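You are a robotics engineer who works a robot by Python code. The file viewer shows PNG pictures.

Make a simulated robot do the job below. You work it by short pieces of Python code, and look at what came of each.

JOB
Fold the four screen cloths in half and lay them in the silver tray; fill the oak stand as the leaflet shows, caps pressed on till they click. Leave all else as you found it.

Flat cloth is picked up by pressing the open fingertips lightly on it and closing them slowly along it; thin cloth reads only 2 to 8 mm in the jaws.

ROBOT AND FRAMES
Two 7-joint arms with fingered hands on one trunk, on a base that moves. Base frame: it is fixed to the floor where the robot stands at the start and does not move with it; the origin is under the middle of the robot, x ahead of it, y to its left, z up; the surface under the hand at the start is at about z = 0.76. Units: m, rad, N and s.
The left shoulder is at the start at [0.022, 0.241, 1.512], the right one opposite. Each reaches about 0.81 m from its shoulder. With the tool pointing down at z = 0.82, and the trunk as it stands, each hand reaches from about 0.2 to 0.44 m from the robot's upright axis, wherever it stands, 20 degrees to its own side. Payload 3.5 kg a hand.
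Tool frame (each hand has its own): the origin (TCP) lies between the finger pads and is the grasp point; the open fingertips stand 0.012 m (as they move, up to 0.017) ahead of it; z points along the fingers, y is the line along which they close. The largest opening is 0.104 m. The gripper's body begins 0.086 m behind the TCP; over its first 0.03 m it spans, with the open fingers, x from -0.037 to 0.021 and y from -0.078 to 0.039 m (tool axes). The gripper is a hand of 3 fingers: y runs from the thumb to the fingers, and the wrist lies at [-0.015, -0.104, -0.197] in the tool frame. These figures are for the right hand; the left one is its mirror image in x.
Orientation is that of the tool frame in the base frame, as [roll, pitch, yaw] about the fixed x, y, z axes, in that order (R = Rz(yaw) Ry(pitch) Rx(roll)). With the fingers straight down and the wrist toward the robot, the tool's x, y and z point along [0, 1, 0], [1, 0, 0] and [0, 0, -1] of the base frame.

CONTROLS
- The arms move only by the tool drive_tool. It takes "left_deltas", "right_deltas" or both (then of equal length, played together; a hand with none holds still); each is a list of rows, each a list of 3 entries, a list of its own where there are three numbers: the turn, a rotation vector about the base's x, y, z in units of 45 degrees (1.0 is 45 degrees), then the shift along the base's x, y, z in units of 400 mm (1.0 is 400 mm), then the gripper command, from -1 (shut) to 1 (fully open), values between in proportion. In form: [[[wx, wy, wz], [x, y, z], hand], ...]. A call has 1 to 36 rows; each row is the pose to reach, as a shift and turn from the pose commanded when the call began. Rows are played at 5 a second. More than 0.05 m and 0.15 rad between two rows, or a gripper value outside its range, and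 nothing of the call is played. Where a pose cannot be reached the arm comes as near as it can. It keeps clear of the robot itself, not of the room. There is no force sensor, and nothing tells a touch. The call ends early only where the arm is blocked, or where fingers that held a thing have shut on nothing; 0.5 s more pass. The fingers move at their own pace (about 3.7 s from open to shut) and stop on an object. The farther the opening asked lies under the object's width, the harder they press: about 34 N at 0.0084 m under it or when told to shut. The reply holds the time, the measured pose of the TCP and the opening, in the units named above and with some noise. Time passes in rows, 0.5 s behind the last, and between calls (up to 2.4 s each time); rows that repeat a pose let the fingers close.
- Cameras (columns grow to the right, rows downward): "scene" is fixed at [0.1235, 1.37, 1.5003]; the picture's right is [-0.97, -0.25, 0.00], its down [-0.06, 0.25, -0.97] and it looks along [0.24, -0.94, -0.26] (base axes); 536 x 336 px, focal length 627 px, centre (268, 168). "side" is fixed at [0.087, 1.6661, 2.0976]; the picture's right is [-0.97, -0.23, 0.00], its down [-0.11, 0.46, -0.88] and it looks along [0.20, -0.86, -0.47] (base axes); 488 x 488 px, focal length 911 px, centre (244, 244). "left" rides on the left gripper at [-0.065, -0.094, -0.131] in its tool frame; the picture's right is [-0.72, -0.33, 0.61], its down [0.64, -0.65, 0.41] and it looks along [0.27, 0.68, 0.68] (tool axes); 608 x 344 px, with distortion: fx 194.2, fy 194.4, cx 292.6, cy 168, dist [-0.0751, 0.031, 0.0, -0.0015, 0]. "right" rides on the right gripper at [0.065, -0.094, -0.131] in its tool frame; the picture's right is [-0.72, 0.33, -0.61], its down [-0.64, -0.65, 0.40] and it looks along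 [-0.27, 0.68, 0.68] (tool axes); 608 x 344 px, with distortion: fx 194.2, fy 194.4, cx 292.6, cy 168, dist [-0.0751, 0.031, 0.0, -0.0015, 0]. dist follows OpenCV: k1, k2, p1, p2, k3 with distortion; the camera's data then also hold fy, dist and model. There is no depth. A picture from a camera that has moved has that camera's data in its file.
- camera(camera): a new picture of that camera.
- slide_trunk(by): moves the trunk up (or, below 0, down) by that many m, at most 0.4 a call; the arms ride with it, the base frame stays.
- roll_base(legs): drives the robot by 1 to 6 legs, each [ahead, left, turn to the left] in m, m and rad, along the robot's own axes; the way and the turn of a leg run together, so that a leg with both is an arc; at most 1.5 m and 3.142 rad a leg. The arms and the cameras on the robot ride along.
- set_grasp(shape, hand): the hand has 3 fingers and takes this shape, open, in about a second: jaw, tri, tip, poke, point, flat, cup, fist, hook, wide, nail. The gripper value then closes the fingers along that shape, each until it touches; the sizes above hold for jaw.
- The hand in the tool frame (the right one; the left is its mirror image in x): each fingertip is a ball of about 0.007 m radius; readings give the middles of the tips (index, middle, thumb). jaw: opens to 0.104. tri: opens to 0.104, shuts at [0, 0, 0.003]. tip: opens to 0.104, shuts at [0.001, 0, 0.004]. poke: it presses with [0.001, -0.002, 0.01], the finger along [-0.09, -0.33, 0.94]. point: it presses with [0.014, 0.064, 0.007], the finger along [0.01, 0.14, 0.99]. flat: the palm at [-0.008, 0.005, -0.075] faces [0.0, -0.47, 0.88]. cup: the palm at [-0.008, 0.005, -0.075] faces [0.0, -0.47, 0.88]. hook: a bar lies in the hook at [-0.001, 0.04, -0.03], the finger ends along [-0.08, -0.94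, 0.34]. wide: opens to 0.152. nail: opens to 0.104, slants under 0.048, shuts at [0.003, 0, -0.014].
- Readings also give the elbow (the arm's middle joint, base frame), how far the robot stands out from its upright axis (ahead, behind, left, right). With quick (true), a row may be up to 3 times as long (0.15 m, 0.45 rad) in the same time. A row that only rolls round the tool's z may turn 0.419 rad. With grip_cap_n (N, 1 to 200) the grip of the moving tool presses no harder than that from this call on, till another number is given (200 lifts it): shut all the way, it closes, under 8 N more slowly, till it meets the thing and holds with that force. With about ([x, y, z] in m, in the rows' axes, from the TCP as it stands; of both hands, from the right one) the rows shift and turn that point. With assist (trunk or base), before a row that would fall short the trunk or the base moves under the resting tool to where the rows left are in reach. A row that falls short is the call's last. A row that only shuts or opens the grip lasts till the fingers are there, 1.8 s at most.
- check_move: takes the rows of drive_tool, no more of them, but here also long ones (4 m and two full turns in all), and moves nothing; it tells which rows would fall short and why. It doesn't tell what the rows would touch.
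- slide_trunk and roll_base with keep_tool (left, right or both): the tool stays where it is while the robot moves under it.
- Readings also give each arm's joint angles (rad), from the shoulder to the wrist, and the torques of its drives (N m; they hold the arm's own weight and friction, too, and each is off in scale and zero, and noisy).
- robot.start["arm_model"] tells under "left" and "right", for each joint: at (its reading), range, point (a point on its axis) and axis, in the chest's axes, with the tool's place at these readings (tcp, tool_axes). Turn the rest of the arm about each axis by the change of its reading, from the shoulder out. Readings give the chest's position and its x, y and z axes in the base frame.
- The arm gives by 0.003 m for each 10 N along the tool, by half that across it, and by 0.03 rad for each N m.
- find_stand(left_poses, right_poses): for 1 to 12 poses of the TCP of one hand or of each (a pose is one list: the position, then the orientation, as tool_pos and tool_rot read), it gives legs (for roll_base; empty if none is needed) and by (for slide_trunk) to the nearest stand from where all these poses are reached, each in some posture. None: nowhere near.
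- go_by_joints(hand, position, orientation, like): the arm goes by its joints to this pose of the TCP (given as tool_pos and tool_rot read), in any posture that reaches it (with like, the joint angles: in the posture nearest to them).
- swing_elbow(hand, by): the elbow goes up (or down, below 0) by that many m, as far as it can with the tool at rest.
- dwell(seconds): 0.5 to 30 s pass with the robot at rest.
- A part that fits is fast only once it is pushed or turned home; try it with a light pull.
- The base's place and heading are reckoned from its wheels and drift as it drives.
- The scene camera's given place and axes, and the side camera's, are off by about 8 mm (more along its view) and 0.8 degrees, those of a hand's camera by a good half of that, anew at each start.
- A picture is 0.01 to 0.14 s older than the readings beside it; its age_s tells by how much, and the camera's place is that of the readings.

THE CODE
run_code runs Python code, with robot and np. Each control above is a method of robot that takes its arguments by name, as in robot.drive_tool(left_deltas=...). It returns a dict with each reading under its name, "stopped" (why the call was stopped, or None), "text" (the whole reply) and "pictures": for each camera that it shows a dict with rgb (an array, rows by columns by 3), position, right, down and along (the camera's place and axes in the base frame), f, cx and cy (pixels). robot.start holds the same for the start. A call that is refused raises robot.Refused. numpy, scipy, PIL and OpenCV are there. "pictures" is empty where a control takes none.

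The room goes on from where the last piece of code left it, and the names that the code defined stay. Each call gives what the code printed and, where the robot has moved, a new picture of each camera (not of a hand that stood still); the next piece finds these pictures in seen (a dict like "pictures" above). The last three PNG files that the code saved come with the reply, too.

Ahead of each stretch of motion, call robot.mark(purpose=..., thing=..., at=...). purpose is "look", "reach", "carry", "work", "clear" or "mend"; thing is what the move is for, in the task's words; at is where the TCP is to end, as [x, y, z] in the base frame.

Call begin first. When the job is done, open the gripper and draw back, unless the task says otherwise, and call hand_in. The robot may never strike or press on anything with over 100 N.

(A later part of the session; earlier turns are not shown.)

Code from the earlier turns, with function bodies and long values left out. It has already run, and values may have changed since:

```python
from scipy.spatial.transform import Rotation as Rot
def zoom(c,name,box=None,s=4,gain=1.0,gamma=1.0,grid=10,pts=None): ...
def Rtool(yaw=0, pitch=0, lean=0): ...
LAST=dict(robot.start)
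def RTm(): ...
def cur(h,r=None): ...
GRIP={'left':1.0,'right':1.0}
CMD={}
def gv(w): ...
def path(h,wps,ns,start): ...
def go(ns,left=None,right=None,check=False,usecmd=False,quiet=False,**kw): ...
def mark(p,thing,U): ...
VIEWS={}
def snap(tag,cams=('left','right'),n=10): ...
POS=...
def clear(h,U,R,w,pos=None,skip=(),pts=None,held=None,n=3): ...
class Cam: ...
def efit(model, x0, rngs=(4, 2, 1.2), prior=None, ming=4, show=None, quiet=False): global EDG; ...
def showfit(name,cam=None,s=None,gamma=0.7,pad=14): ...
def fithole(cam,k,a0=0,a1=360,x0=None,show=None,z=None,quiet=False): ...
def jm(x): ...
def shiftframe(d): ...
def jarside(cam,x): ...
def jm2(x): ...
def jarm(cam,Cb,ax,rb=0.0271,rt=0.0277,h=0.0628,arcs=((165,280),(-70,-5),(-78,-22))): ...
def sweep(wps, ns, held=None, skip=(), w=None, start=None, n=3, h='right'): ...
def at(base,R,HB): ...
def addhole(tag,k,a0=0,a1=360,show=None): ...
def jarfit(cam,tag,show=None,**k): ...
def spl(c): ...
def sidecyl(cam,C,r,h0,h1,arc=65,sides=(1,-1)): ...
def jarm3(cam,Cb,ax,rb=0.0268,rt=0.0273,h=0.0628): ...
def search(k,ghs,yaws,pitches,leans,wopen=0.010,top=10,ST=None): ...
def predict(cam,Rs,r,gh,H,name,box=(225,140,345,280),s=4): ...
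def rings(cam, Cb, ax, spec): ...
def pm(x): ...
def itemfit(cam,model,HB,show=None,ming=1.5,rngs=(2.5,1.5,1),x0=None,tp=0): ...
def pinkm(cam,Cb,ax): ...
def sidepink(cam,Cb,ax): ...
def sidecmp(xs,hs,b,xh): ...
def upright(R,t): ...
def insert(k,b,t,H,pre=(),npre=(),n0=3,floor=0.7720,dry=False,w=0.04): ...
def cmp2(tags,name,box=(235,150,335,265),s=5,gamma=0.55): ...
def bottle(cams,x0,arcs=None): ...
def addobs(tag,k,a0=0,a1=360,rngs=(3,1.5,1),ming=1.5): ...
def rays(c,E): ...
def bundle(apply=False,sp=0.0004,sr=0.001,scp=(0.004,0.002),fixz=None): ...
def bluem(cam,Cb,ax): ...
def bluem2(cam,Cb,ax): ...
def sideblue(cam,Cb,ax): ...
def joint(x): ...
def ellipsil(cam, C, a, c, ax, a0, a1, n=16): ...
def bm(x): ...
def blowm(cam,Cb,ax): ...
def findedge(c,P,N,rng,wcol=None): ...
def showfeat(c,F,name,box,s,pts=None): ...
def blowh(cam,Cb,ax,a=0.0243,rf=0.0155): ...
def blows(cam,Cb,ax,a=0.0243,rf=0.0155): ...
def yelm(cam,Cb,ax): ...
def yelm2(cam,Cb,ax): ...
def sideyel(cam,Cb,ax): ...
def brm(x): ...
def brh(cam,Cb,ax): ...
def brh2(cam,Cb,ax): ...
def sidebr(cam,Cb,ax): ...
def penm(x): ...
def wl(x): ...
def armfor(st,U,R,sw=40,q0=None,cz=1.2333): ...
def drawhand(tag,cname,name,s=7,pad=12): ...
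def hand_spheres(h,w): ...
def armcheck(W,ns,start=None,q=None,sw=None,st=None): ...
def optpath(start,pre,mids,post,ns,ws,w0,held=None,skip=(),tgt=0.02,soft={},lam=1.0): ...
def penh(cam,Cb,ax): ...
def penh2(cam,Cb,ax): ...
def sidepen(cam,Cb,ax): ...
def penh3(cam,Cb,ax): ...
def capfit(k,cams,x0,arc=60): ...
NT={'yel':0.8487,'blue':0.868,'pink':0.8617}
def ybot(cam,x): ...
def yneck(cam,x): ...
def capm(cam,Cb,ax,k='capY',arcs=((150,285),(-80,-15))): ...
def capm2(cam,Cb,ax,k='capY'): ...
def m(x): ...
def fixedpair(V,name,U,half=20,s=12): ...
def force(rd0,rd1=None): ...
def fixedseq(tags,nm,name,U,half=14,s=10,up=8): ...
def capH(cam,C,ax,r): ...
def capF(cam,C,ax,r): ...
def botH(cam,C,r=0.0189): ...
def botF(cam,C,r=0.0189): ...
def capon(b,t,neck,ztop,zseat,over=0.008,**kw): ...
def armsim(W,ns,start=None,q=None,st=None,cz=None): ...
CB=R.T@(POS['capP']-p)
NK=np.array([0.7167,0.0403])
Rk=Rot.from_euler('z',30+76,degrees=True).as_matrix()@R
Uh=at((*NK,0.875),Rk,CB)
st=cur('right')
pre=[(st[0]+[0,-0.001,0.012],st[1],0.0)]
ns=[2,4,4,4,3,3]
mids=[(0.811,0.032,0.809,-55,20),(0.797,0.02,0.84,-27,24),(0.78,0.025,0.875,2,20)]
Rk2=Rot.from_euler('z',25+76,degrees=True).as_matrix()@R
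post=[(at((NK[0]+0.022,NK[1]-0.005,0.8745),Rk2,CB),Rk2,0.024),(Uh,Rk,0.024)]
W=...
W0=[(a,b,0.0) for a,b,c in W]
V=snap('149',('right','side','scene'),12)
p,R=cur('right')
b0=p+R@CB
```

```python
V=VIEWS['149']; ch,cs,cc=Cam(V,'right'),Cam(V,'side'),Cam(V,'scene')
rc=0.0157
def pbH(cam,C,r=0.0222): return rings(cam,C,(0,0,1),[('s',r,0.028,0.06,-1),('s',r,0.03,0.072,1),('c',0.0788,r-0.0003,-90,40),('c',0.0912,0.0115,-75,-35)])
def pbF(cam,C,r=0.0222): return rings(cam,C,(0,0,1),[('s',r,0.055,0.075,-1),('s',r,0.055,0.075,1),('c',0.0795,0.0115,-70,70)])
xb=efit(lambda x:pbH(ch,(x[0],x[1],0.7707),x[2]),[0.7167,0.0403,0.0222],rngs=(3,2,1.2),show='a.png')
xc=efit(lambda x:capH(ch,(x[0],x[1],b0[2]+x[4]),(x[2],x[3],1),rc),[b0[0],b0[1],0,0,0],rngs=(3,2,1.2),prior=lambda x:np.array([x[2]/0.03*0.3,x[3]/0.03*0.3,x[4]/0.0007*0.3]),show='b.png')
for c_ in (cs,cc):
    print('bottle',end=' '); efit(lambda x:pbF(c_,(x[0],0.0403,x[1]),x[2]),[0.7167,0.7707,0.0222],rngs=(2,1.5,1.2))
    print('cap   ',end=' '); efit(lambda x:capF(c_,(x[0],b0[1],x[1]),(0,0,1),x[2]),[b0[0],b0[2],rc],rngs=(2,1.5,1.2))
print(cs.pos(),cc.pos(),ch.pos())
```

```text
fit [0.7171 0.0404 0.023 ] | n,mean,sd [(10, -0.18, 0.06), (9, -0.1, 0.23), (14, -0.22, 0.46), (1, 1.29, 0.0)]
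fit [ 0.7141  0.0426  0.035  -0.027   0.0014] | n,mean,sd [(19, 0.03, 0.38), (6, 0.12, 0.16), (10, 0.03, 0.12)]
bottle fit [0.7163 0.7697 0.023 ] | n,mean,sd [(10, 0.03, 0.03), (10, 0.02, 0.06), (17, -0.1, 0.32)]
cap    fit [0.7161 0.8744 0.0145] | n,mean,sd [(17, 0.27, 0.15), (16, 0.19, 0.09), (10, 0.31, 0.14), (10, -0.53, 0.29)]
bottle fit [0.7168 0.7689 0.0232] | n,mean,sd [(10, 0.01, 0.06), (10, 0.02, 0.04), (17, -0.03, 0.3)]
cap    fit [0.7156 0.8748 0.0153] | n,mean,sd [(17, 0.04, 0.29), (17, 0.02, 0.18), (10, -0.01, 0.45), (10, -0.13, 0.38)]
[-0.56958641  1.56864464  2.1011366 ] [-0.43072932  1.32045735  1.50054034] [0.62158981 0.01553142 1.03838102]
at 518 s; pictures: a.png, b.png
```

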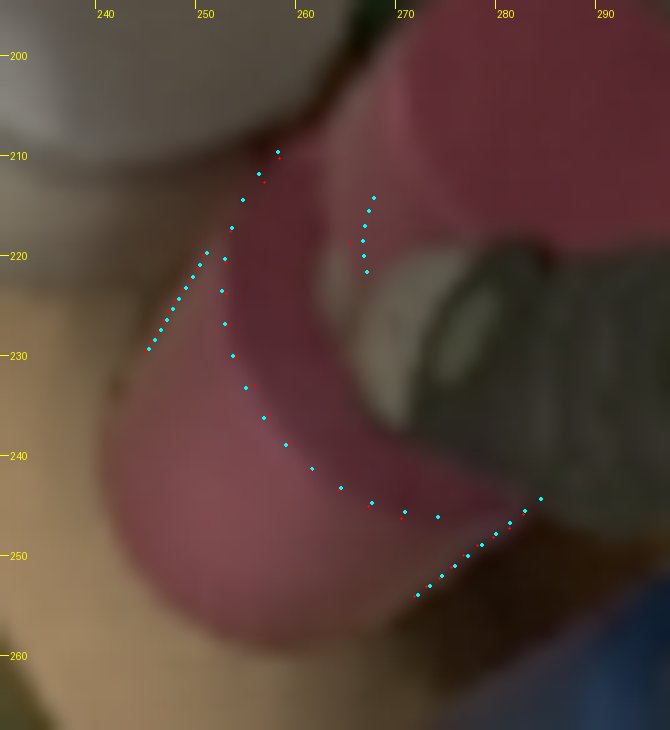

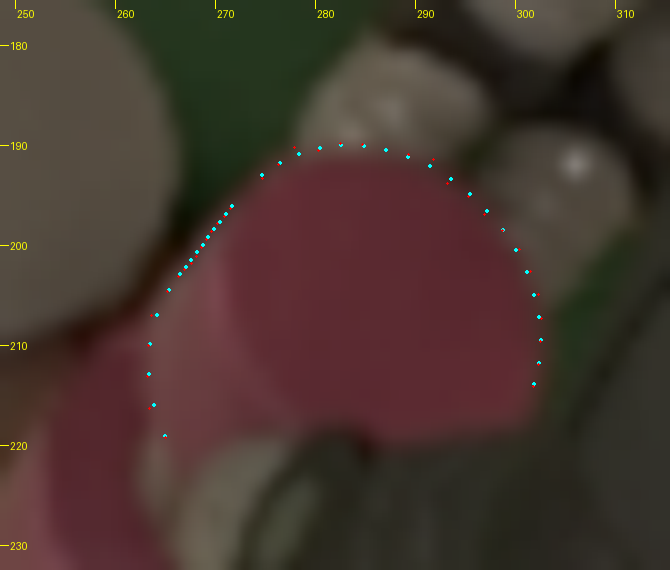

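```python
def ov(tag,name,C,ax=(0,0,1),r=0.0155,box=(255,180,312,230)):
    cam=Cam(VIEWS[tag],'right'); P=np.vstack([cam.pj(X) for _,X,_ in rings(cam,C,ax,[('c',0.0190,r-0.0002,0,359),('c',0.0003,r,-90,0),('s',r,0.001,0.018,-1)])])
    img=VIEWS[tag]['right']['f32']; g=200/np.percentile(img[box[1]:box[3],box[0]:box[2]],98)
    zoom(VIEWS[tag]['right'],name,box,14,gain=g,gamma=0.8,pts=P)
ov('148','a.png',(0.8214,0.0398,0.760)); ov('149','b.png',b0)
```

```text
at 518 s; pictures: a.png, b.png
```

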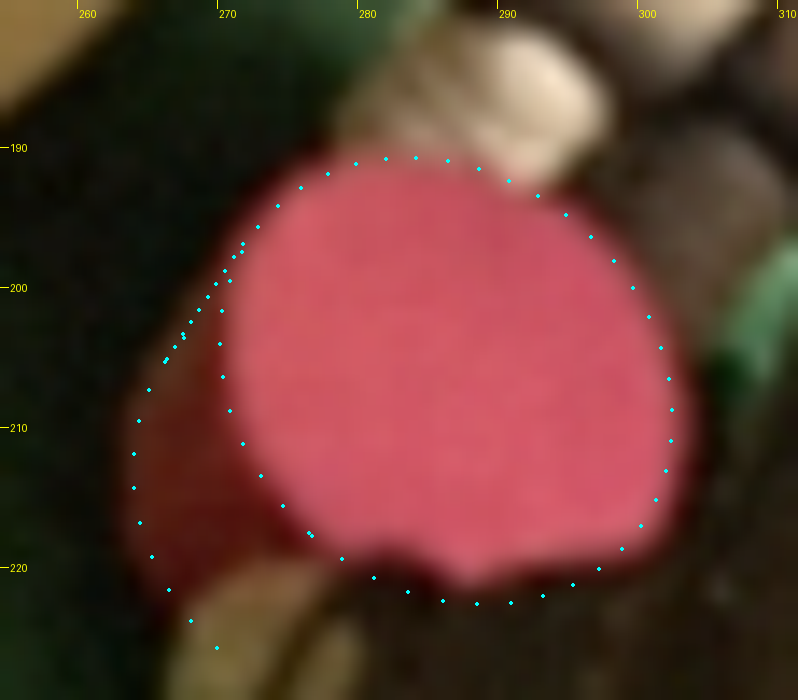

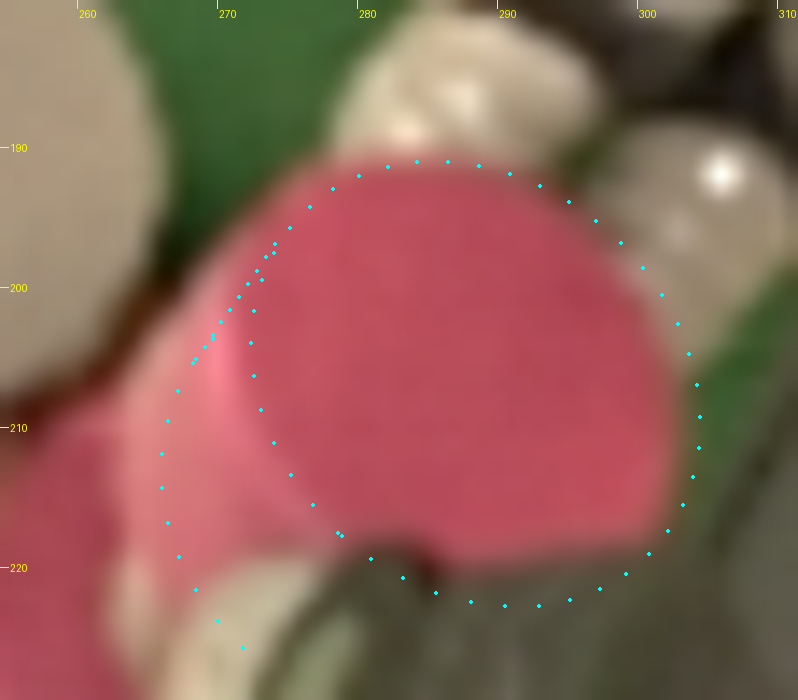

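```python
for t in ('140','141','142','143','144','146','148','149'):
    V=VIEWS[t]; c=V['right']; rd=c['read']; p_=np.array(rd['right_tool_pos']); R_=Rot.from_euler('xyz',rd['right_tool_rot']).as_matrix()
    print(t,(R_.T@(np.array(c['position'])-p_)).round(4),(R_.T@np.array(c['along'])).round(4),(R_.T@np.array(c['right'])).round(4))
```

```text
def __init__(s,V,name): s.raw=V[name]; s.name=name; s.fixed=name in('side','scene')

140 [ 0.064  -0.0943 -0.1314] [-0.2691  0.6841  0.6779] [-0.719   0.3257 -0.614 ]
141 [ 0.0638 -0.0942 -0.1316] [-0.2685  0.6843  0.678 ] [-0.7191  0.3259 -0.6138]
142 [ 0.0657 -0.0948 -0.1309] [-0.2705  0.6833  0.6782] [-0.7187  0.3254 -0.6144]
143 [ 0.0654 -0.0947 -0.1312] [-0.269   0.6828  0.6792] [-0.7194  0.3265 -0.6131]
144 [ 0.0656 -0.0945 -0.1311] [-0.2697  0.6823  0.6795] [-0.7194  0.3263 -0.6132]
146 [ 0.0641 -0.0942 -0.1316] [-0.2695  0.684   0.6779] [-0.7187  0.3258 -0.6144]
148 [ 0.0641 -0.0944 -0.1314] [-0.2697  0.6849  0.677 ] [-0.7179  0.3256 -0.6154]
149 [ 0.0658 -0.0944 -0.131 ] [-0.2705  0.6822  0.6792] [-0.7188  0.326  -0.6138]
at 518 s; pictures: none, as the robot has not moved
```

```python
def camT(cam):
    c=cam.c(); Rm=np.array([c['right'],c['down'],c['along']]).T; return cam.pos(), RTm().T@Rm
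pa,Ra=camT(Cam(VIEWS['148'],'right')); pb,Rb_=camT(ch)
b1=pb+Rb_@Ra.T@(np.array([0.8214,0.0398,0.760])-pa); ax1=Rb_@Ra.T@np.array([0,0,1.]); print(b1.round(4),ax1.round(3))
ov('149','b.png',b1,ax1)
# joint fit: cap and bottle in all cameras, fixed cameras get their own lateral/vertical offset
def mdl(x):
    C=(x[0],x[1],x[2]); a=(x[3],x[4],1); Bt=np.array([x[5],x[6],0.7707])
    out=rings(ch,C,a,[('c',0.0188,rc-0.0003,100,265),('c',0.0005,rc,-80,-40),('s',rc,0.002,0.016,-1)])+rings(ch,Bt,(0,0,1),[('s',x[11],0.028,0.06,-1),('s',x[11],0.03,0.072,1),('c',0.0788,x[11]-0.0004,-90,40)])
    for c_,o in ((cs,np.array([x[7],0,x[8]])),(cc,np.array([x[9],0,x[10]]))):
        out+=capF(c_,np.array(C)+o,a,rc-0.0003)+pbF(c_,Bt+o,0.023)
    return out
x=efit(mdl,[*b1,ax1[0],ax1[1],0.7171,0.0404,0,0,0,0,0.0228],rngs=(2,1.5,1.2),prior=lambda x:np.array([(x[3]-ax1[0])/0.02*0.5,(x[4]-ax1[1])/0.02*0.5,(x[2]-b1[2])/0.0004*0.5]),show='a.png')
print('cap-neck mm',((x[:2]-x[5:7])*1000).round(1))
```

```text
[0.7152 0.042  0.8742] [-0.005 -0.001  1.   ]
fit [ 7.139e-01  4.240e-02  8.765e-01 -5.500e-03 -2.430e-02  7.166e-01
  4.020e-02 -2.000e-04 -8.000e-04  5.000e-04 -1.300e-03  2.280e-02] | n,mean,sd [(19, 0.0, 0.28), (6, 0.22, 0.29), (10, 0.03, 0.15), (10, -0.23, 0.06), (9, -0.06, 0.23), (14, -0.27, 0.46), (17, 0.1, 0.26), (17, -0.02, 0.13), (10, 0.22, 0.16), (9, -0.32, 0.82), (10, 0.02, 0.03), (10, 0.05, 0.06), (17, 0.0, 0.36), (17, 0.16, 0.31), (17, -0.06, 0.17), (10, 0.0, 0.44), (10, -0.31, 0.32), (10, 0.0, 0.04), (10, 0.14, 0.04), (17, 0.13, 0.26)]
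cap-neck mm [-2.7  2.1]
at 518 s; pictures: b.png, a.png
```

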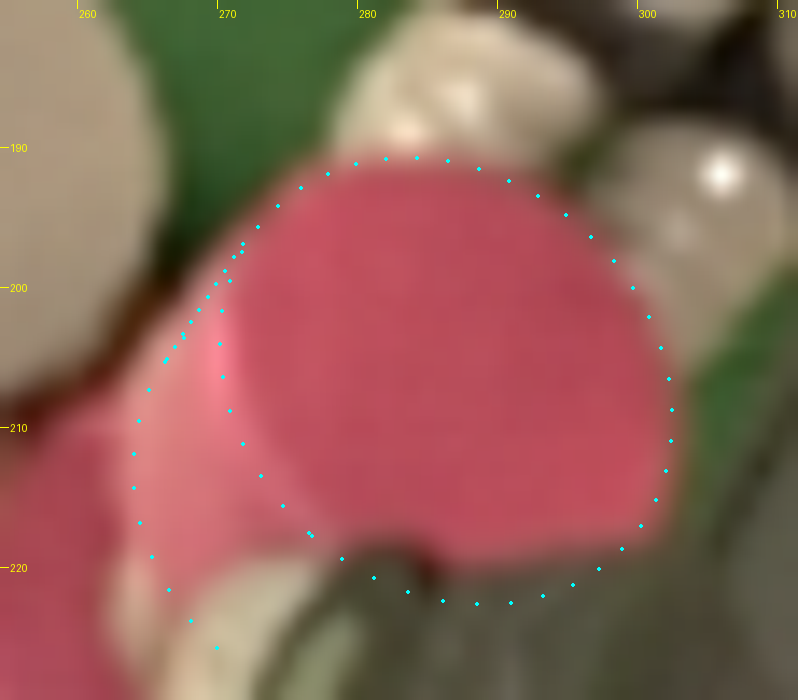

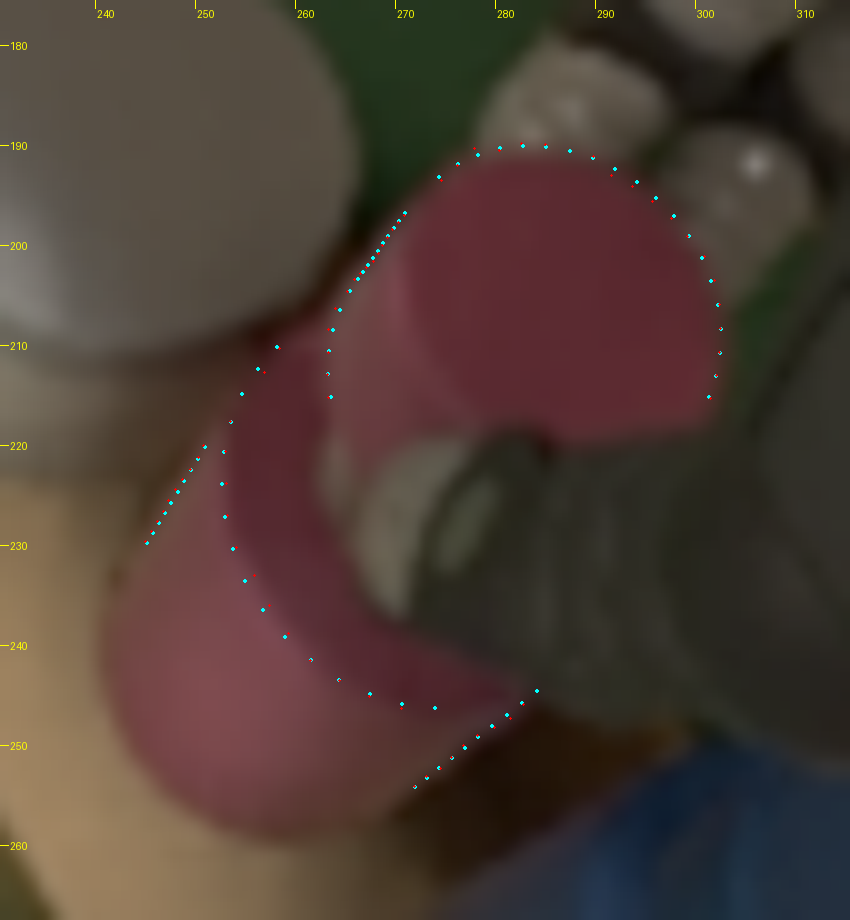

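```python
rd0=dict(LAST)
b=np.array([0.7152,0.0421,0.8745]); NK=np.array([0.7170,0.0403])
p,R=cur('right'); mark('work','pink cap',at((*NK,0.8495),R,R.T@(b-p)))
SEAT=capon(b,(-0.005,-0.005),NK,NT['pink'],0.8495)
V=snap('150',('right','side','scene'),10)
cmp2(['149','150'],'a.png',box=(235,150,335,275)); fixedpair(V,'b.png',(0.7167,0.0403,0.865))
```

```text
t 520.5 stopped None base [1.9600e-01 1.7000e-02 1.8922e+01] chest z 1.1936 out [0.56, 0.24, 0.52, 0.52]
  right [0.7204 0.0409 0.8637] z-axis [-0.14   0.247 -0.959] y-axis [0.867 0.498 0.002] w 0.0214 elbow [ 0.551 -0.327  1.025] q [ 0.81  0.8  -0.92  1.95  0.75 -1.05  0.86] 
     tips [[0.0055, 0.0159, 0.0039], [-0.0108, 0.0153, 0.0031], [-0.0008, -0.022, 0.0023]] tau [5.69, 3.07, 1.95, 0.8, -0.01, -0.39, -0.14]
cmd-meas [-0.8 -0.5 -6. ] force [ -1.2   0.3 -11.9] cap bottom by hand [0.7178 0.0408 0.8475]
at 521 s; pictures: scene, right, side, a.png, b.png
```

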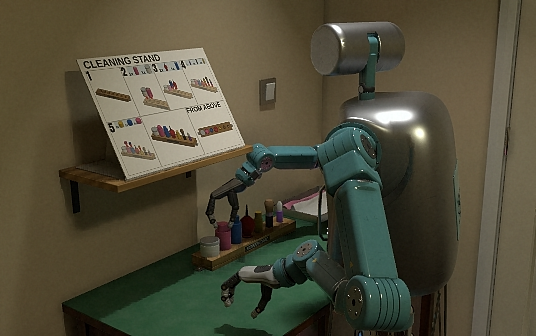

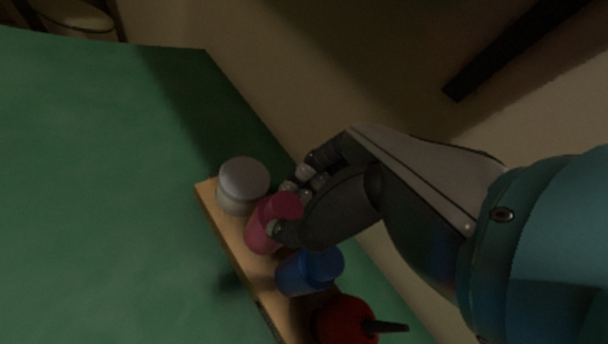

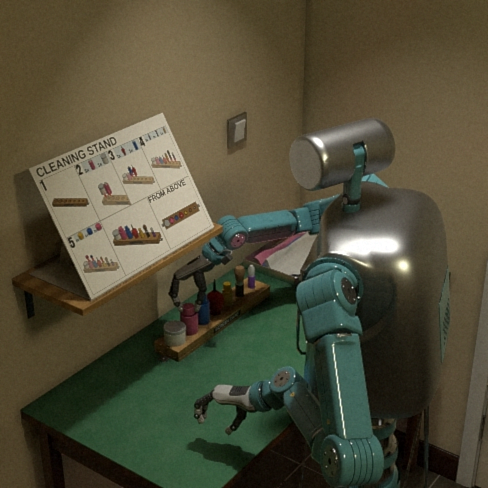

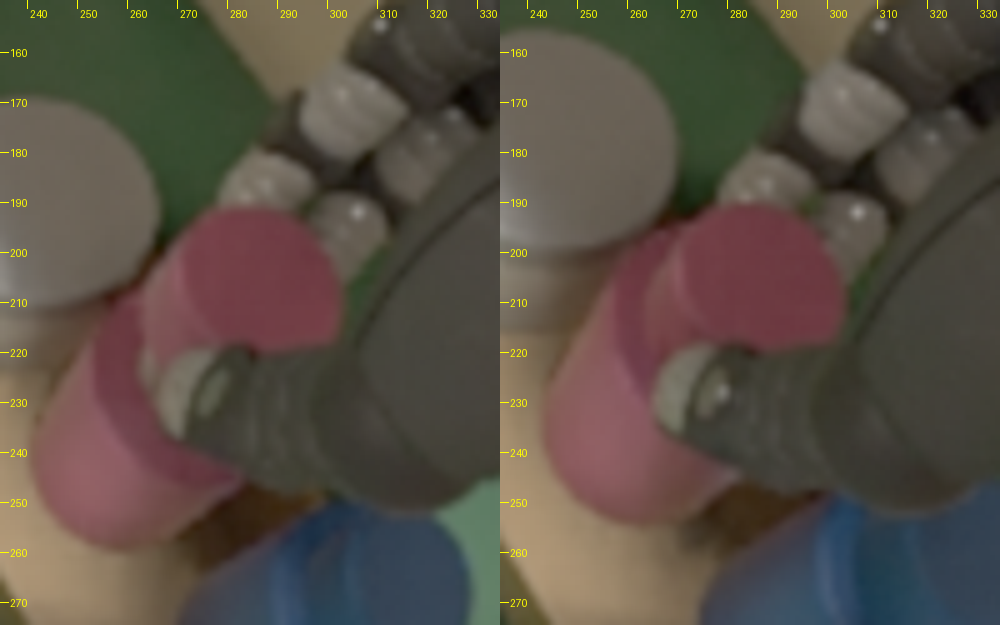

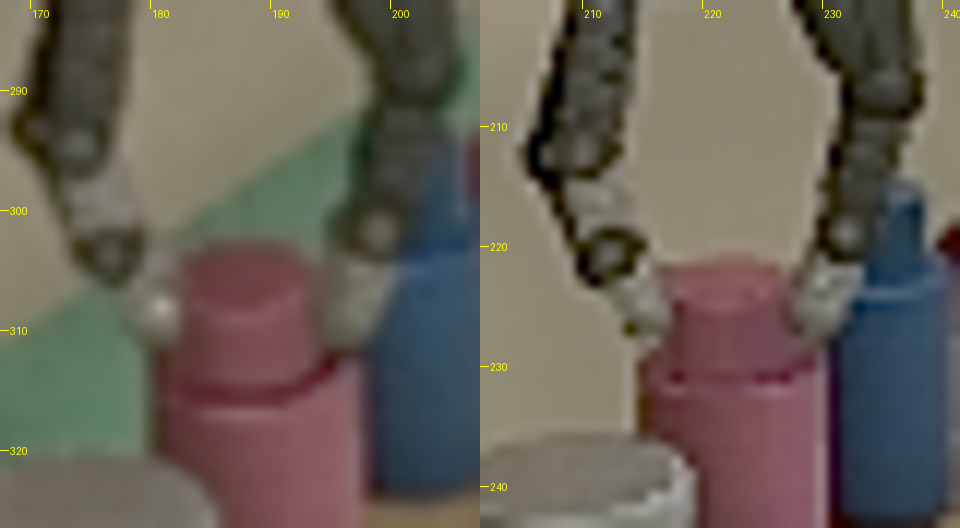

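```python
mark('work','pink cap',SEAT[0]+[0,0,0.007])
r=go([3],right=[(SEAT[0]+[0,0,0.007],SEAT[1],0)],usecmd=True)
print(force(rd0))
V=snap('151',('right','side','scene'),10)
cmp2(['150','151'],'a.png',box=(235,150,335,275)); fixedseq(['149','150','151'],'side','b.png',(0.7167,0.0403,0.845)); fixedseq(['149','150','151'],'scene','c.png',(0.7167,0.0403,0.845))
```

```text
t 522.0 stopped None base [1.9600e-01 1.7000e-02 1.8922e+01] chest z 1.1934 out [0.56, 0.24, 0.52, 0.52]
  right [0.72   0.0404 0.8727] z-axis [-0.145  0.242 -0.959] y-axis [ 0.867  0.498 -0.005] w 0.0211 elbow [ 0.553 -0.327  1.028] q [ 0.83  0.81 -0.91  1.96  0.77 -1.09  0.87] 
     tips [[0.0058, 0.0175, 0.004], [-0.0117, 0.0163, 0.0041], [-0.0008, -0.022, 0.0023]] tau [11.83, 2.45, 6.97, 3.54, -0.14, 0.8, 0.12]
[-1.6 -0.8  2.1]
at 522 s; pictures: scene, right, side, a.png, b.png, c.png
```

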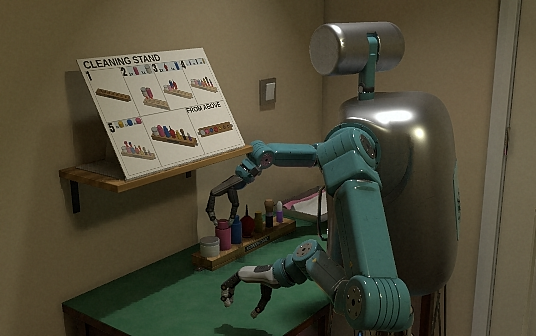

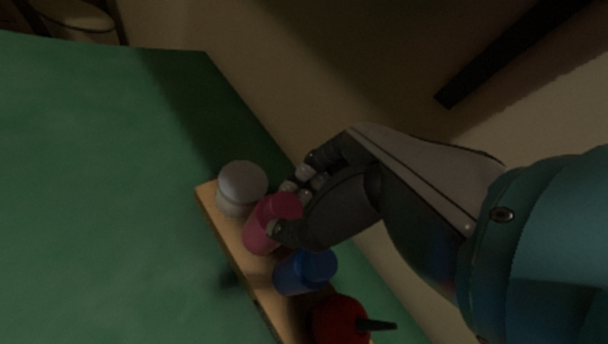

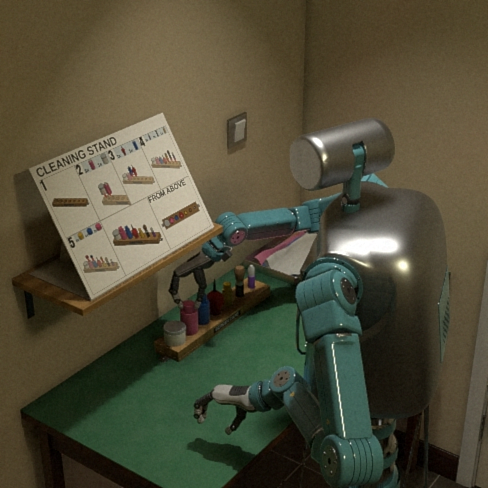

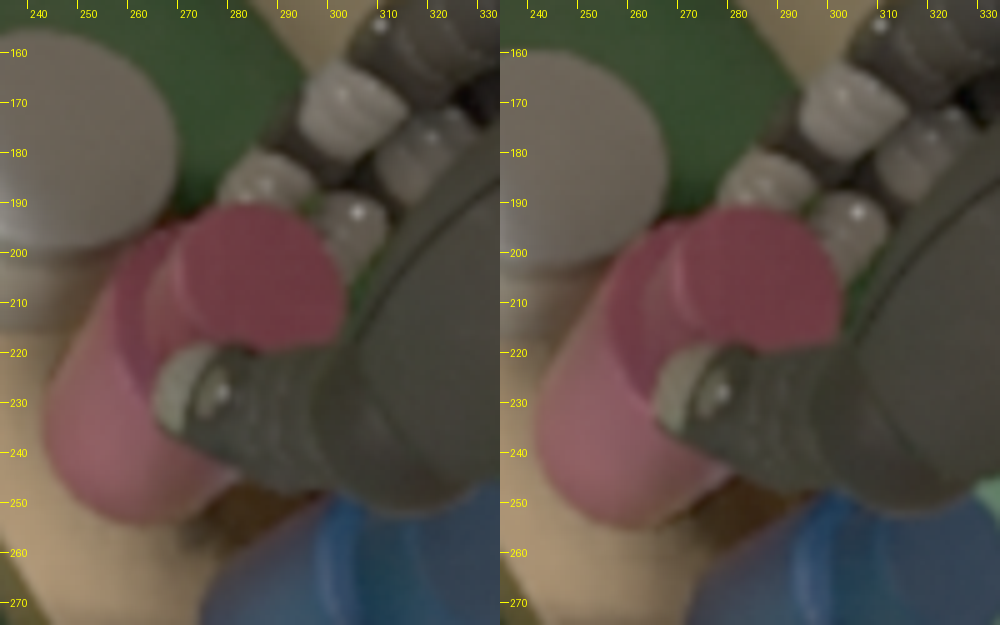

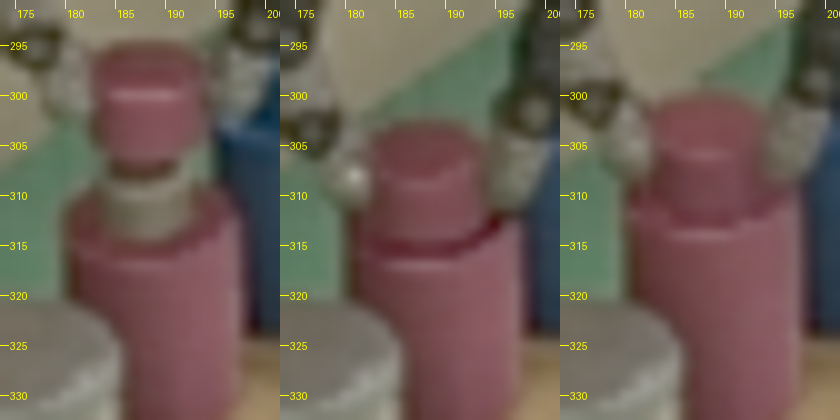

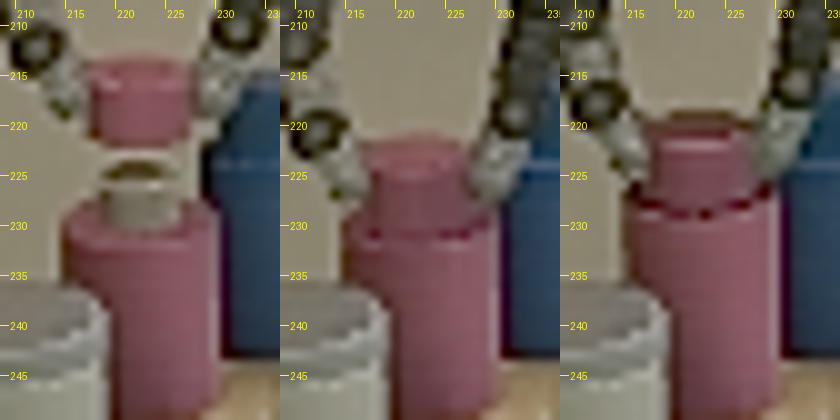

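```python
POS['capP']=np.array([0.7170,0.0403,0.8495])
S0=SEAT[0]+[0,0,-0.001]; Rs_=SEAT[1]
print(clear('right',S0,Rs_,0.046,skip=('capP','pink'),n=4))
Uend=np.array([0.53,-0.07,0.92]); Rend=Rtool(22,10,8)
print(clear('right',Uend,Rend,0.104,n=4))
pre=[(S0+[0,0,0.018],Rs_,0.046)]
ns2=[2,3,3,5]
W=optpath((S0,Rs_),pre,[(0.69,0.03,0.895,30,16.5),(0.64,0.0,0.91,28,14)],[(Uend,Rend,0.104)],ns2,[0.055,0.075],0.046,soft={'capP':0.012,'pink':0.012,'shelf':0.02},tgt=0.025)
q=armsim(W,ns2,start=(S0,Rs_))
```

```text
[(22, 'blue', 'tip'), (24, 'jar', 'tip'), (24, 'capB', 'thumb'), (30, 'shelf', 'wrist')]
[(120, 'shelf', 'finger'), (120, 'blow', 'tip'), (126, 'capB', 'tip'), (129, 'blue', 'tip')]
[(0.679, 0.016, 0.901, 28, 14), (0.617, -0.02, 0.91, 25, 11)]
dp 0.027 dw 0.05 [(6, 'capP', 'tip', 1), (12, 'pink', 'tip', 1), (25, 'blue', 'tip', 1), (25, 'capB', 'thumb', 1), (25, 'shelf', 'wrist', 2), (30, 'jar', 'tip', 1), (32, 'brk1', 'wrist', 3)]
armsim [(0.031, 'shelf', 2), (0.048, 'brk1', 1), (0.056, 'leaflet', 2), (0.124, 'blow', 1)] sw [65, 64, 65, 66, 67, 68, 69, 71, 73, 75, 77, 79, 79] q [ 0.33  1.22 -1.03  2.9  -0.08 -1.46  1.43] elbow [ 0.465 -0.435  1.068]
at 522 s; pictures: none, as the robot has not moved
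```

```python
Uend=np.array([0.53,-0.02,0.895]); Rend=Rtool(28,15,10)
print(clear('right',Uend,Rend,0.104,n=4))
ns2=[3,3,3,5]
W=[(S0+[0,0,0.025],Rs_,0.048),(np.array([0.683,0.024,0.902]),Rtool(30,3,15),0.058),(np.array([0.625,0.005,0.903]),Rtool(29,8,13),0.078),(Uend,Rend,0.104)]
g0=GRIP['right']; GRIP['right']=gv(0.046)
rows,e,g,dp,dw,(P,Rs,G)=path('right',W,ns2,(S0,Rs_))
for p_,R_,g_ in zip(P,Rs,G): print(p_.round(3),clear('right',p_,R_,(g_+1)/2*0.104,n=3))
q=armsim(W,ns2,start=(S0,Rs_)); GRIP['right']=g0
print([j['range'] for j in robot.start['arm_model']['right']['joints']] if 'joints' in robot.start['arm_model']['right'] else robot.start['arm_model']['right'].keys())
```

```text
[(110, 'table', 'tip'), (116, 'capB', 'tip'), (116, 'blue', 'tip'), (120, 'capP', 'tip')]
[0.72 0.04 0.87] [(6, 'capP', 'tip'), (11, 'pink', 'tip'), (24, 'blue', 'tip')]
[0.72  0.04  0.881] [(9, 'capP', 'tip'), (17, 'pink', 'tip'), (25, 'shelf', 'wrist')]
[0.72 0.04 0.89] [(16, 'capP', 'tip'), (22, 'shelf', 'cam'), (24, 'pink', 'tip')]
[0.713 0.037 0.895] [(17, 'capP', 'tip'), (22, 'shelf', 'cam'), (25, 'pink', 'tip')]
[0.699 0.031 0.9  ] [(18, 'capP', 'tip'), (26, 'pink', 'tip'), (27, 'shelf', 'cam')]
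[0.683 0.024 0.902] [(21, 'capP', 'tip'), (28, 'pink', 'tip'), (33, 'shelf', 'wrist')]
[0.666 0.018 0.903] [(23, 'capP', 'tip'), (31, 'pink', 'tip'), (34, 'capB', 'tip')]
[0.645 0.011 0.903] [(30, 'capP', 'tip'), (38, 'capB', 'tip'), (38, 'pink', 'tip')]
[0.625 0.005 0.903] [(42, 'capP', 'tip'), (46, 'capB', 'tip'), (50, 'pink', 'tip')]
[ 0.603 -0.001  0.902] [(59, 'capP', 'tip'), (60, 'capB', 'tip'), (65, 'blue', 'tip')]
[ 0.578 -0.008  0.9  ] [(78, 'capB', 'tip'), (80, 'capP', 'tip'), (81, 'blue', 'tip')]
[ 0.554 -0.014  0.898] [(97, 'capB', 'tip'), (98, 'blue', 'tip'), (100, 'capP', 'tip')]
[ 0.537 -0.018  0.896] [(111, 'capB', 'tip'), (112, 'table', 'tip'), (112, 'blue', 'tip')]
[ 0.53  -0.02   0.895] [(110, 'table', 'tip'), (116, 'capB', 'tip'), (116, 'blue', 'tip')]
armsim [(0.03, 'shelf', 3), (0.048, 'brk1', 2), (0.054, 'leaflet', 3), (0.123, 'blow', 1)] sw [65, 64, 64, 65, 66, 67, 68, 69, 69, 70, 69, 68, 67, 66] q [ 0.25  1.03 -1.06  2.76 -0.25 -1.33  1.29] elbow [ 0.451 -0.41   1.016]
dict_keys(['at', 'range', 'point', 'axis', 'slides', 'tcp', 'tool_axes'])
at 522 s; pictures: none, as the robot has not moved
```

```python
mark('work','pink bottle with its cap',S0)
r=go([2],right=[(S0,Rs_,0.0)],usecmd=True)
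mark('clear','pink cap',Uend)
r=go([1]+ns2,right=[(S0,Rs_,0.046)]+W,usecmd=True)
V=snap('152',('right','left','side','scene'),10)
zoom(V['side'],'a.png',(140,240,330,370),6,gamma=0.65); zoom(V['right'],'b.png',None,2,gamma=0.65,grid=50); zoom(V['scene'],'c.png',(180,170,340,280),7,gamma=0.65)
```

```text
t 522.8 stopped None base [1.9600e-01 1.7000e-02 1.8922e+01] chest z 1.1934 out [0.56, 0.24, 0.52, 0.52]
  right [0.72   0.041  0.8654] z-axis [-0.145  0.242 -0.959] y-axis [ 0.867  0.498 -0.005] w 0.0211 elbow [ 0.551 -0.326  1.025] q [ 0.82  0.8  -0.92  1.95  0.75 -1.07  0.86] 
     tips [[0.0058, 0.0175, 0.004], [-0.0117, 0.0163, 0.0041], [-0.0008, -0.022, 0.0023]] tau [11.13, 3.08, 6.93, 3.45, -0.12, 0.95, 0.06]
right hand would fall short: row 11, 12, 13, 14, 15 (row 11: joint 4 at its end (1 is at the shoulder); short by 0.013 m and 0.017 rad; the last pose is in reach with the trunk moved by 0.1 m; with assist the robot looks for a place from which the rows are in reach)
right fingertips at the last pose, as now bent (base frame): [[0.502, -0.191, 0.897], [0.504, -0.208, 0.894], [0.465, -0.203, 0.887]]
Traceback (most recent call last):
  File "code338", line 4, in <module>
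    r=go([1]+ns2,right=[(S0,Rs_,0.046)]+W,usecmd=True)
  File "code10", line 37, in go
    if bad: print(c['text']); raise Exception('would fall short')
                              ^^^^^^^^^^^^^^^^^^^^^^^^^^^^^^^^^^^
Exception: would fall short
at 523 s; pictures: scene, right, side
```

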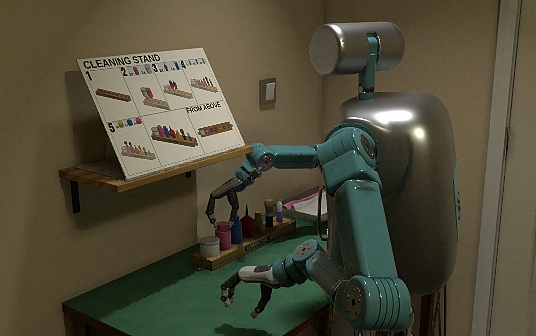

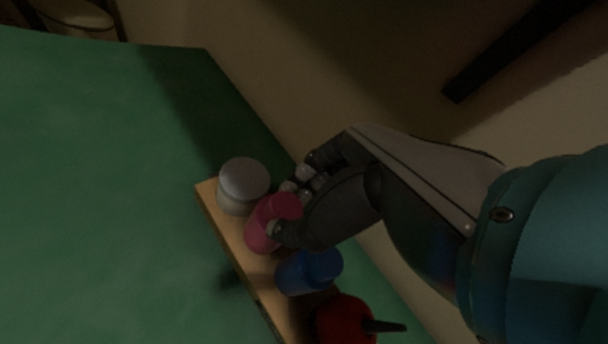

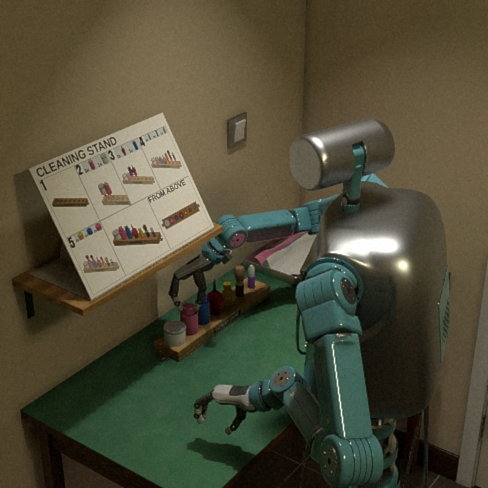

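```python
print(robot.start['arm_model']['right']['range'])
import io, contextlib
res=[]
S0,Rs_=CMD['right']
for U in [(0.55,0.08,0.87),(0.54,0.10,0.86),(0.56,0.06,0.86),(0.55,0.12,0.88),(0.57,0.03,0.85)]:
  for yaw,pit,lean in [(30,0,5),(20,0,0),(30,-8,5),(15,0,5),(30,0,12)]:
    Re=Rtool(yaw,pit,lean); Wt=[(S0+[0,0,0.025],Rs_,0.048),(np.array([0.683,0.036,0.90]),Rtool(30,0,15),0.058),(np.array(U),Re,0.104)]
    with contextlib.redirect_stdout(io.StringIO()): q=armsim(Wt,[3,3,7],start=(S0,Rs_))
    res.append((round(q[3],2),U,(yaw,pit,lean),clear('right',np.array(U),Re,0.104,n=2),q.round(2).tolist()))
for r_ in sorted(res): print(r_)
```

```text
[[-1.15192, 2.96706], [-0.40143, 2.56563], [-2.56563, 2.56563], [0.03491, 2.51327], [-2.86234, 2.86234], [-2.00713, 2.00713], [-3.00197, 3.00197]]
(np.float64(2.22), (0.55, 0.12, 0.88), (30, -8, 5), [(84, 'shelf', 'wrist'), (89, 'jar', 'finger')], [0.89, 0.36, -1.2, 2.22, 0.45, -1.79, 1.25])
(np.float64(2.24), (0.55, 0.12, 0.88), (20, 0, 0), [(87, 'jar', 'tip'), (99, 'stand', 'tip')], [0.86, 0.26, -1.29, 2.24, 0.16, -1.98, 1.35])
(np.float64(2.26), (0.55, 0.12, 0.88), (15, 0, 5), [(85, 'jar', 'tip'), (98, 'stand', 'tip')], [0.81, 0.28, -1.26, 2.26, 0.12, -1.97, 1.43])
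(np.float64(2.28), (0.54, 0.1, 0.86), (20, 0, 0), [(85, 'jar', 'finger'), (89, 'table', 'tip')], [0.78, 0.33, -1.32, 2.28, 0.08, -1.95, 1.35])
(np.float64(2.28), (0.54, 0.1, 0.86), (30, -8, 5), [(80, 'table', 'tip'), (85, 'jar', 'finger')], [0.82, 0.43, -1.21, 2.28, 0.38, -1.76, 1.24])
(np.float64(2.3), (0.55, 0.12, 0.88), (30, 0, 5), [(92, 'jar', 'tip'), (100, 'stand', 'tip')], [0.83, 0.39, -1.24, 2.3, 0.24, -1.77, 1.24])
(np.float64(2.31), (0.54, 0.1, 0.86), (15, 0, 5), [(84, 'jar', 'finger'), (88, 'table', 'tip')], [0.73, 0.35, -1.28, 2.31, 0.05, -1.93, 1.43])
(np.float64(2.33), (0.55, 0.08, 0.87), (30, -8, 5), [(77, 'jar', 'finger'), (87, 'shelf', 'wrist')], [0.83, 0.5, -1.17, 2.33, 0.44, -1.75, 1.23])
(np.float64(2.33), (0.55, 0.12, 0.88), (30, 0, 12), [(92, 'jar', 'tip'), (98, 'shelf', 'wrist')], [0.77, 0.46, -1.17, 2.33, 0.27, -1.63, 1.26])
(np.float64(2.34), (0.54, 0.1, 0.86), (30, 0, 5), [(88, 'table', 'tip'), (89, 'jar', 'finger')], [0.74, 0.45, -1.26, 2.34, 0.17, -1.72, 1.23])
(np.float64(2.35), (0.55, 0.08, 0.87), (20, 0, 0), [(79, 'jar', 'tip'), (90, 'pink', 'finger')], [0.79, 0.4, -1.28, 2.35, 0.13, -1.95, 1.33])
(np.float64(2.35), (0.56, 0.06, 0.86), (30, -8, 5), [(65, 'jar', 'finger'), (73, 'pink', 'finger')], [0.79, 0.59, -1.15, 2.35, 0.44, -1.68, 1.2])
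(np.float64(2.37), (0.54, 0.1, 0.86), (30, 0, 12), [(87, 'table', 'tip'), (88, 'jar', 'finger')], [0.68, 0.53, -1.19, 2.37, 0.2, -1.57, 1.25])
(np.float64(2.37), (0.55, 0.08, 0.87), (15, 0, 5), [(78, 'jar', 'tip'), (86, 'pink', 'finger')], [0.74, 0.42, -1.24, 2.37, 0.1, -1.93, 1.42])
(np.float64(2.37), (0.56, 0.06, 0.86), (20, 0, 0), [(69, 'jar', 'finger'), (71, 'pink', 'finger')], [0.75, 0.49, -1.25, 2.37, 0.12, -1.88, 1.31])
(np.float64(2.37), (0.57, 0.03, 0.85), (30, -8, 5), [(52, 'pink', 'finger'), (53, 'capP', 'finger')], [0.74, 0.71, -1.12, 2.37, 0.45, -1.59, 1.16])
(np.float64(2.39), (0.56, 0.06, 0.86), (15, 0, 5), [(68, 'pink', 'finger'), (70, 'capP', 'finger')], [0.7, 0.51, -1.21, 2.39, 0.1, -1.85, 1.4])
(np.float64(2.4), (0.55, 0.08, 0.87), (30, 0, 5), [(81, 'jar', 'tip'), (93, 'stand', 'tip')], [0.75, 0.53, -1.21, 2.4, 0.22, -1.71, 1.22])
(np.float64(2.41), (0.56, 0.06, 0.86), (30, 0, 5), [(69, 'jar', 'finger'), (76, 'pink', 'finger')], [0.71, 0.62, -1.18, 2.41, 0.22, -1.63, 1.2])
(np.float64(2.41), (0.57, 0.03, 0.85), (20, 0, 0), [(54, 'pink', 'finger'), (57, 'capP', 'finger')], [0.69, 0.61, -1.21, 2.41, 0.12, -1.79, 1.29])
(np.float64(2.42), (0.55, 0.08, 0.87), (30, 0, 12), [(80, 'jar', 'finger'), (92, 'stand', 'tip')], [0.69, 0.61, -1.14, 2.42, 0.27, -1.56, 1.24])
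(np.float64(2.42), (0.56, 0.06, 0.86), (30, 0, 12), [(69, 'jar', 'finger'), (74, 'capP', 'finger')], [0.65, 0.7, -1.11, 2.42, 0.28, -1.47, 1.22])
(np.float64(2.43), (0.57, 0.03, 0.85), (15, 0, 5), [(53, 'pink', 'finger'), (55, 'capP', 'finger')], [0.64, 0.64, -1.17, 2.43, 0.1, -1.76, 1.38])
(np.float64(2.44), (0.57, 0.03, 0.85), (30, 0, 5), [(57, 'pink', 'finger'), (58, 'capP', 'finger')], [0.65, 0.75, -1.14, 2.44, 0.24, -1.52, 1.17])
(np.float64(2.44), (0.57, 0.03, 0.85), (30, 0, 12), [(55, 'capP', 'finger'), (56, 'pink', 'finger')], [0.59, 0.82, -1.06, 2.44, 0.3, -1.35, 1.19])
at 523 s; pictures: none, as the robot has not moved
```

```python
Uend=np.array([0.532,0.11,0.885]); Rend=Rtool(32,-2,6)
ns2=[3,3,3,4]
W=[(S0+[0,0,0.025],Rs_,0.048),(np.array([0.683,0.038,0.90]),Rtool(31,0,15),0.058),(np.array([0.615,0.06,0.899]),Rtool(31,0,11),0.078),(Uend,Rend,0.104)]
g0=GRIP['right']; GRIP['right']=gv(0.046)
rows,e,g,dp,dw,(P,Rs,G)=path('right',W,ns2,(S0,Rs_)); GRIP['right']=g0
cl=[clear('right',p_,R_,(g_+1)/2*0.104,n=2) for p_,R_,g_ in zip(P,Rs,G)]; print(cl)
q=armsim(W,ns2,start=(S0,Rs_))
assert min(c_[0][0] for c_ in cl[3:])>=14 and q[3]<2.45
mark('clear','pink cap',Uend)
r=go([1]+ns2,right=[(S0,Rs_,0.046)]+W,usecmd=True)
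V=snap('152',('right','left','side','scene'),10)
zoom(V['side'],'a.png',(140,240,330,370),6,gamma=0.65); zoom(V['right'],'b.png',None,2,gamma=0.65,grid=50); zoom(V['scene'],'c.png',(180,170,340,280),7,gamma=0.65)
```

```text
[[(6, 'capP', 'tip'), (11, 'pink', 'tip')], [(10, 'capP', 'tip'), (17, 'pink', 'tip')], [(16, 'capP', 'tip'), (22, 'shelf', 'cam')], [(17, 'capP', 'tip'), (21, 'shelf', 'wrist')], [(16, 'capP', 'tip'), (20, 'shelf', 'wrist')], [(18, 'capP', 'tip'), (18, 'shelf', 'wrist')], [(14, 'shelf', 'wrist'), (18, 'capP', 'tip')], [(17, 'shelf', 'wrist'), (30, 'capP', 'tip')], [(32, 'shelf', 'wrist'), (50, 'capP', 'tip')], [(54, 'shelf', 'wrist'), (68, 'jar', 'tip')], [(81, 'shelf', 'wrist'), (84, 'jar', 'tip')], [(101, 'jar', 'tip'), (103, 'shelf', 'wrist')], [(107, 'jar', 'tip'), (111, 'table', 'tip')]]
armsim [(0.03, 'shelf', 3), (0.048, 'brk1', 2), (0.052, 'leaflet', 5), (0.119, 'brush', 13)] sw [65, 64, 64, 64, 65, 65, 65, 63, 62, 60, 57, 55, 55] q [ 0.82  0.41 -1.23  2.36  0.29 -1.79  1.24] elbow [ 0.549 -0.217  0.974]
t 527.0 stopped None base [1.9600e-01 1.7000e-02 1.8922e+01] chest z 1.194 out [0.43, 0.24, 0.52, 0.41]
  right [0.5326 0.1103 0.8854] z-axis [-0.086  0.065 -0.994] y-axis [ 0.848  0.529 -0.038] w 0.0973 elbow [ 0.547 -0.215  0.974] q [ 0.82  0.41 -1.22  2.36  0.3  -1.79  1.24] 
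     tips [[0.0059, 0.0579, 0.0031], [-0.0106, 0.0591, 0.0046], [0.0004, -0.0591, 0.0013]] tau [8.5, -0.52, 4.6, 3.65, -0.4, 0.44, 0.06]
at 529 s; pictures: scene, right, side, a.png, b.png, c.png
```

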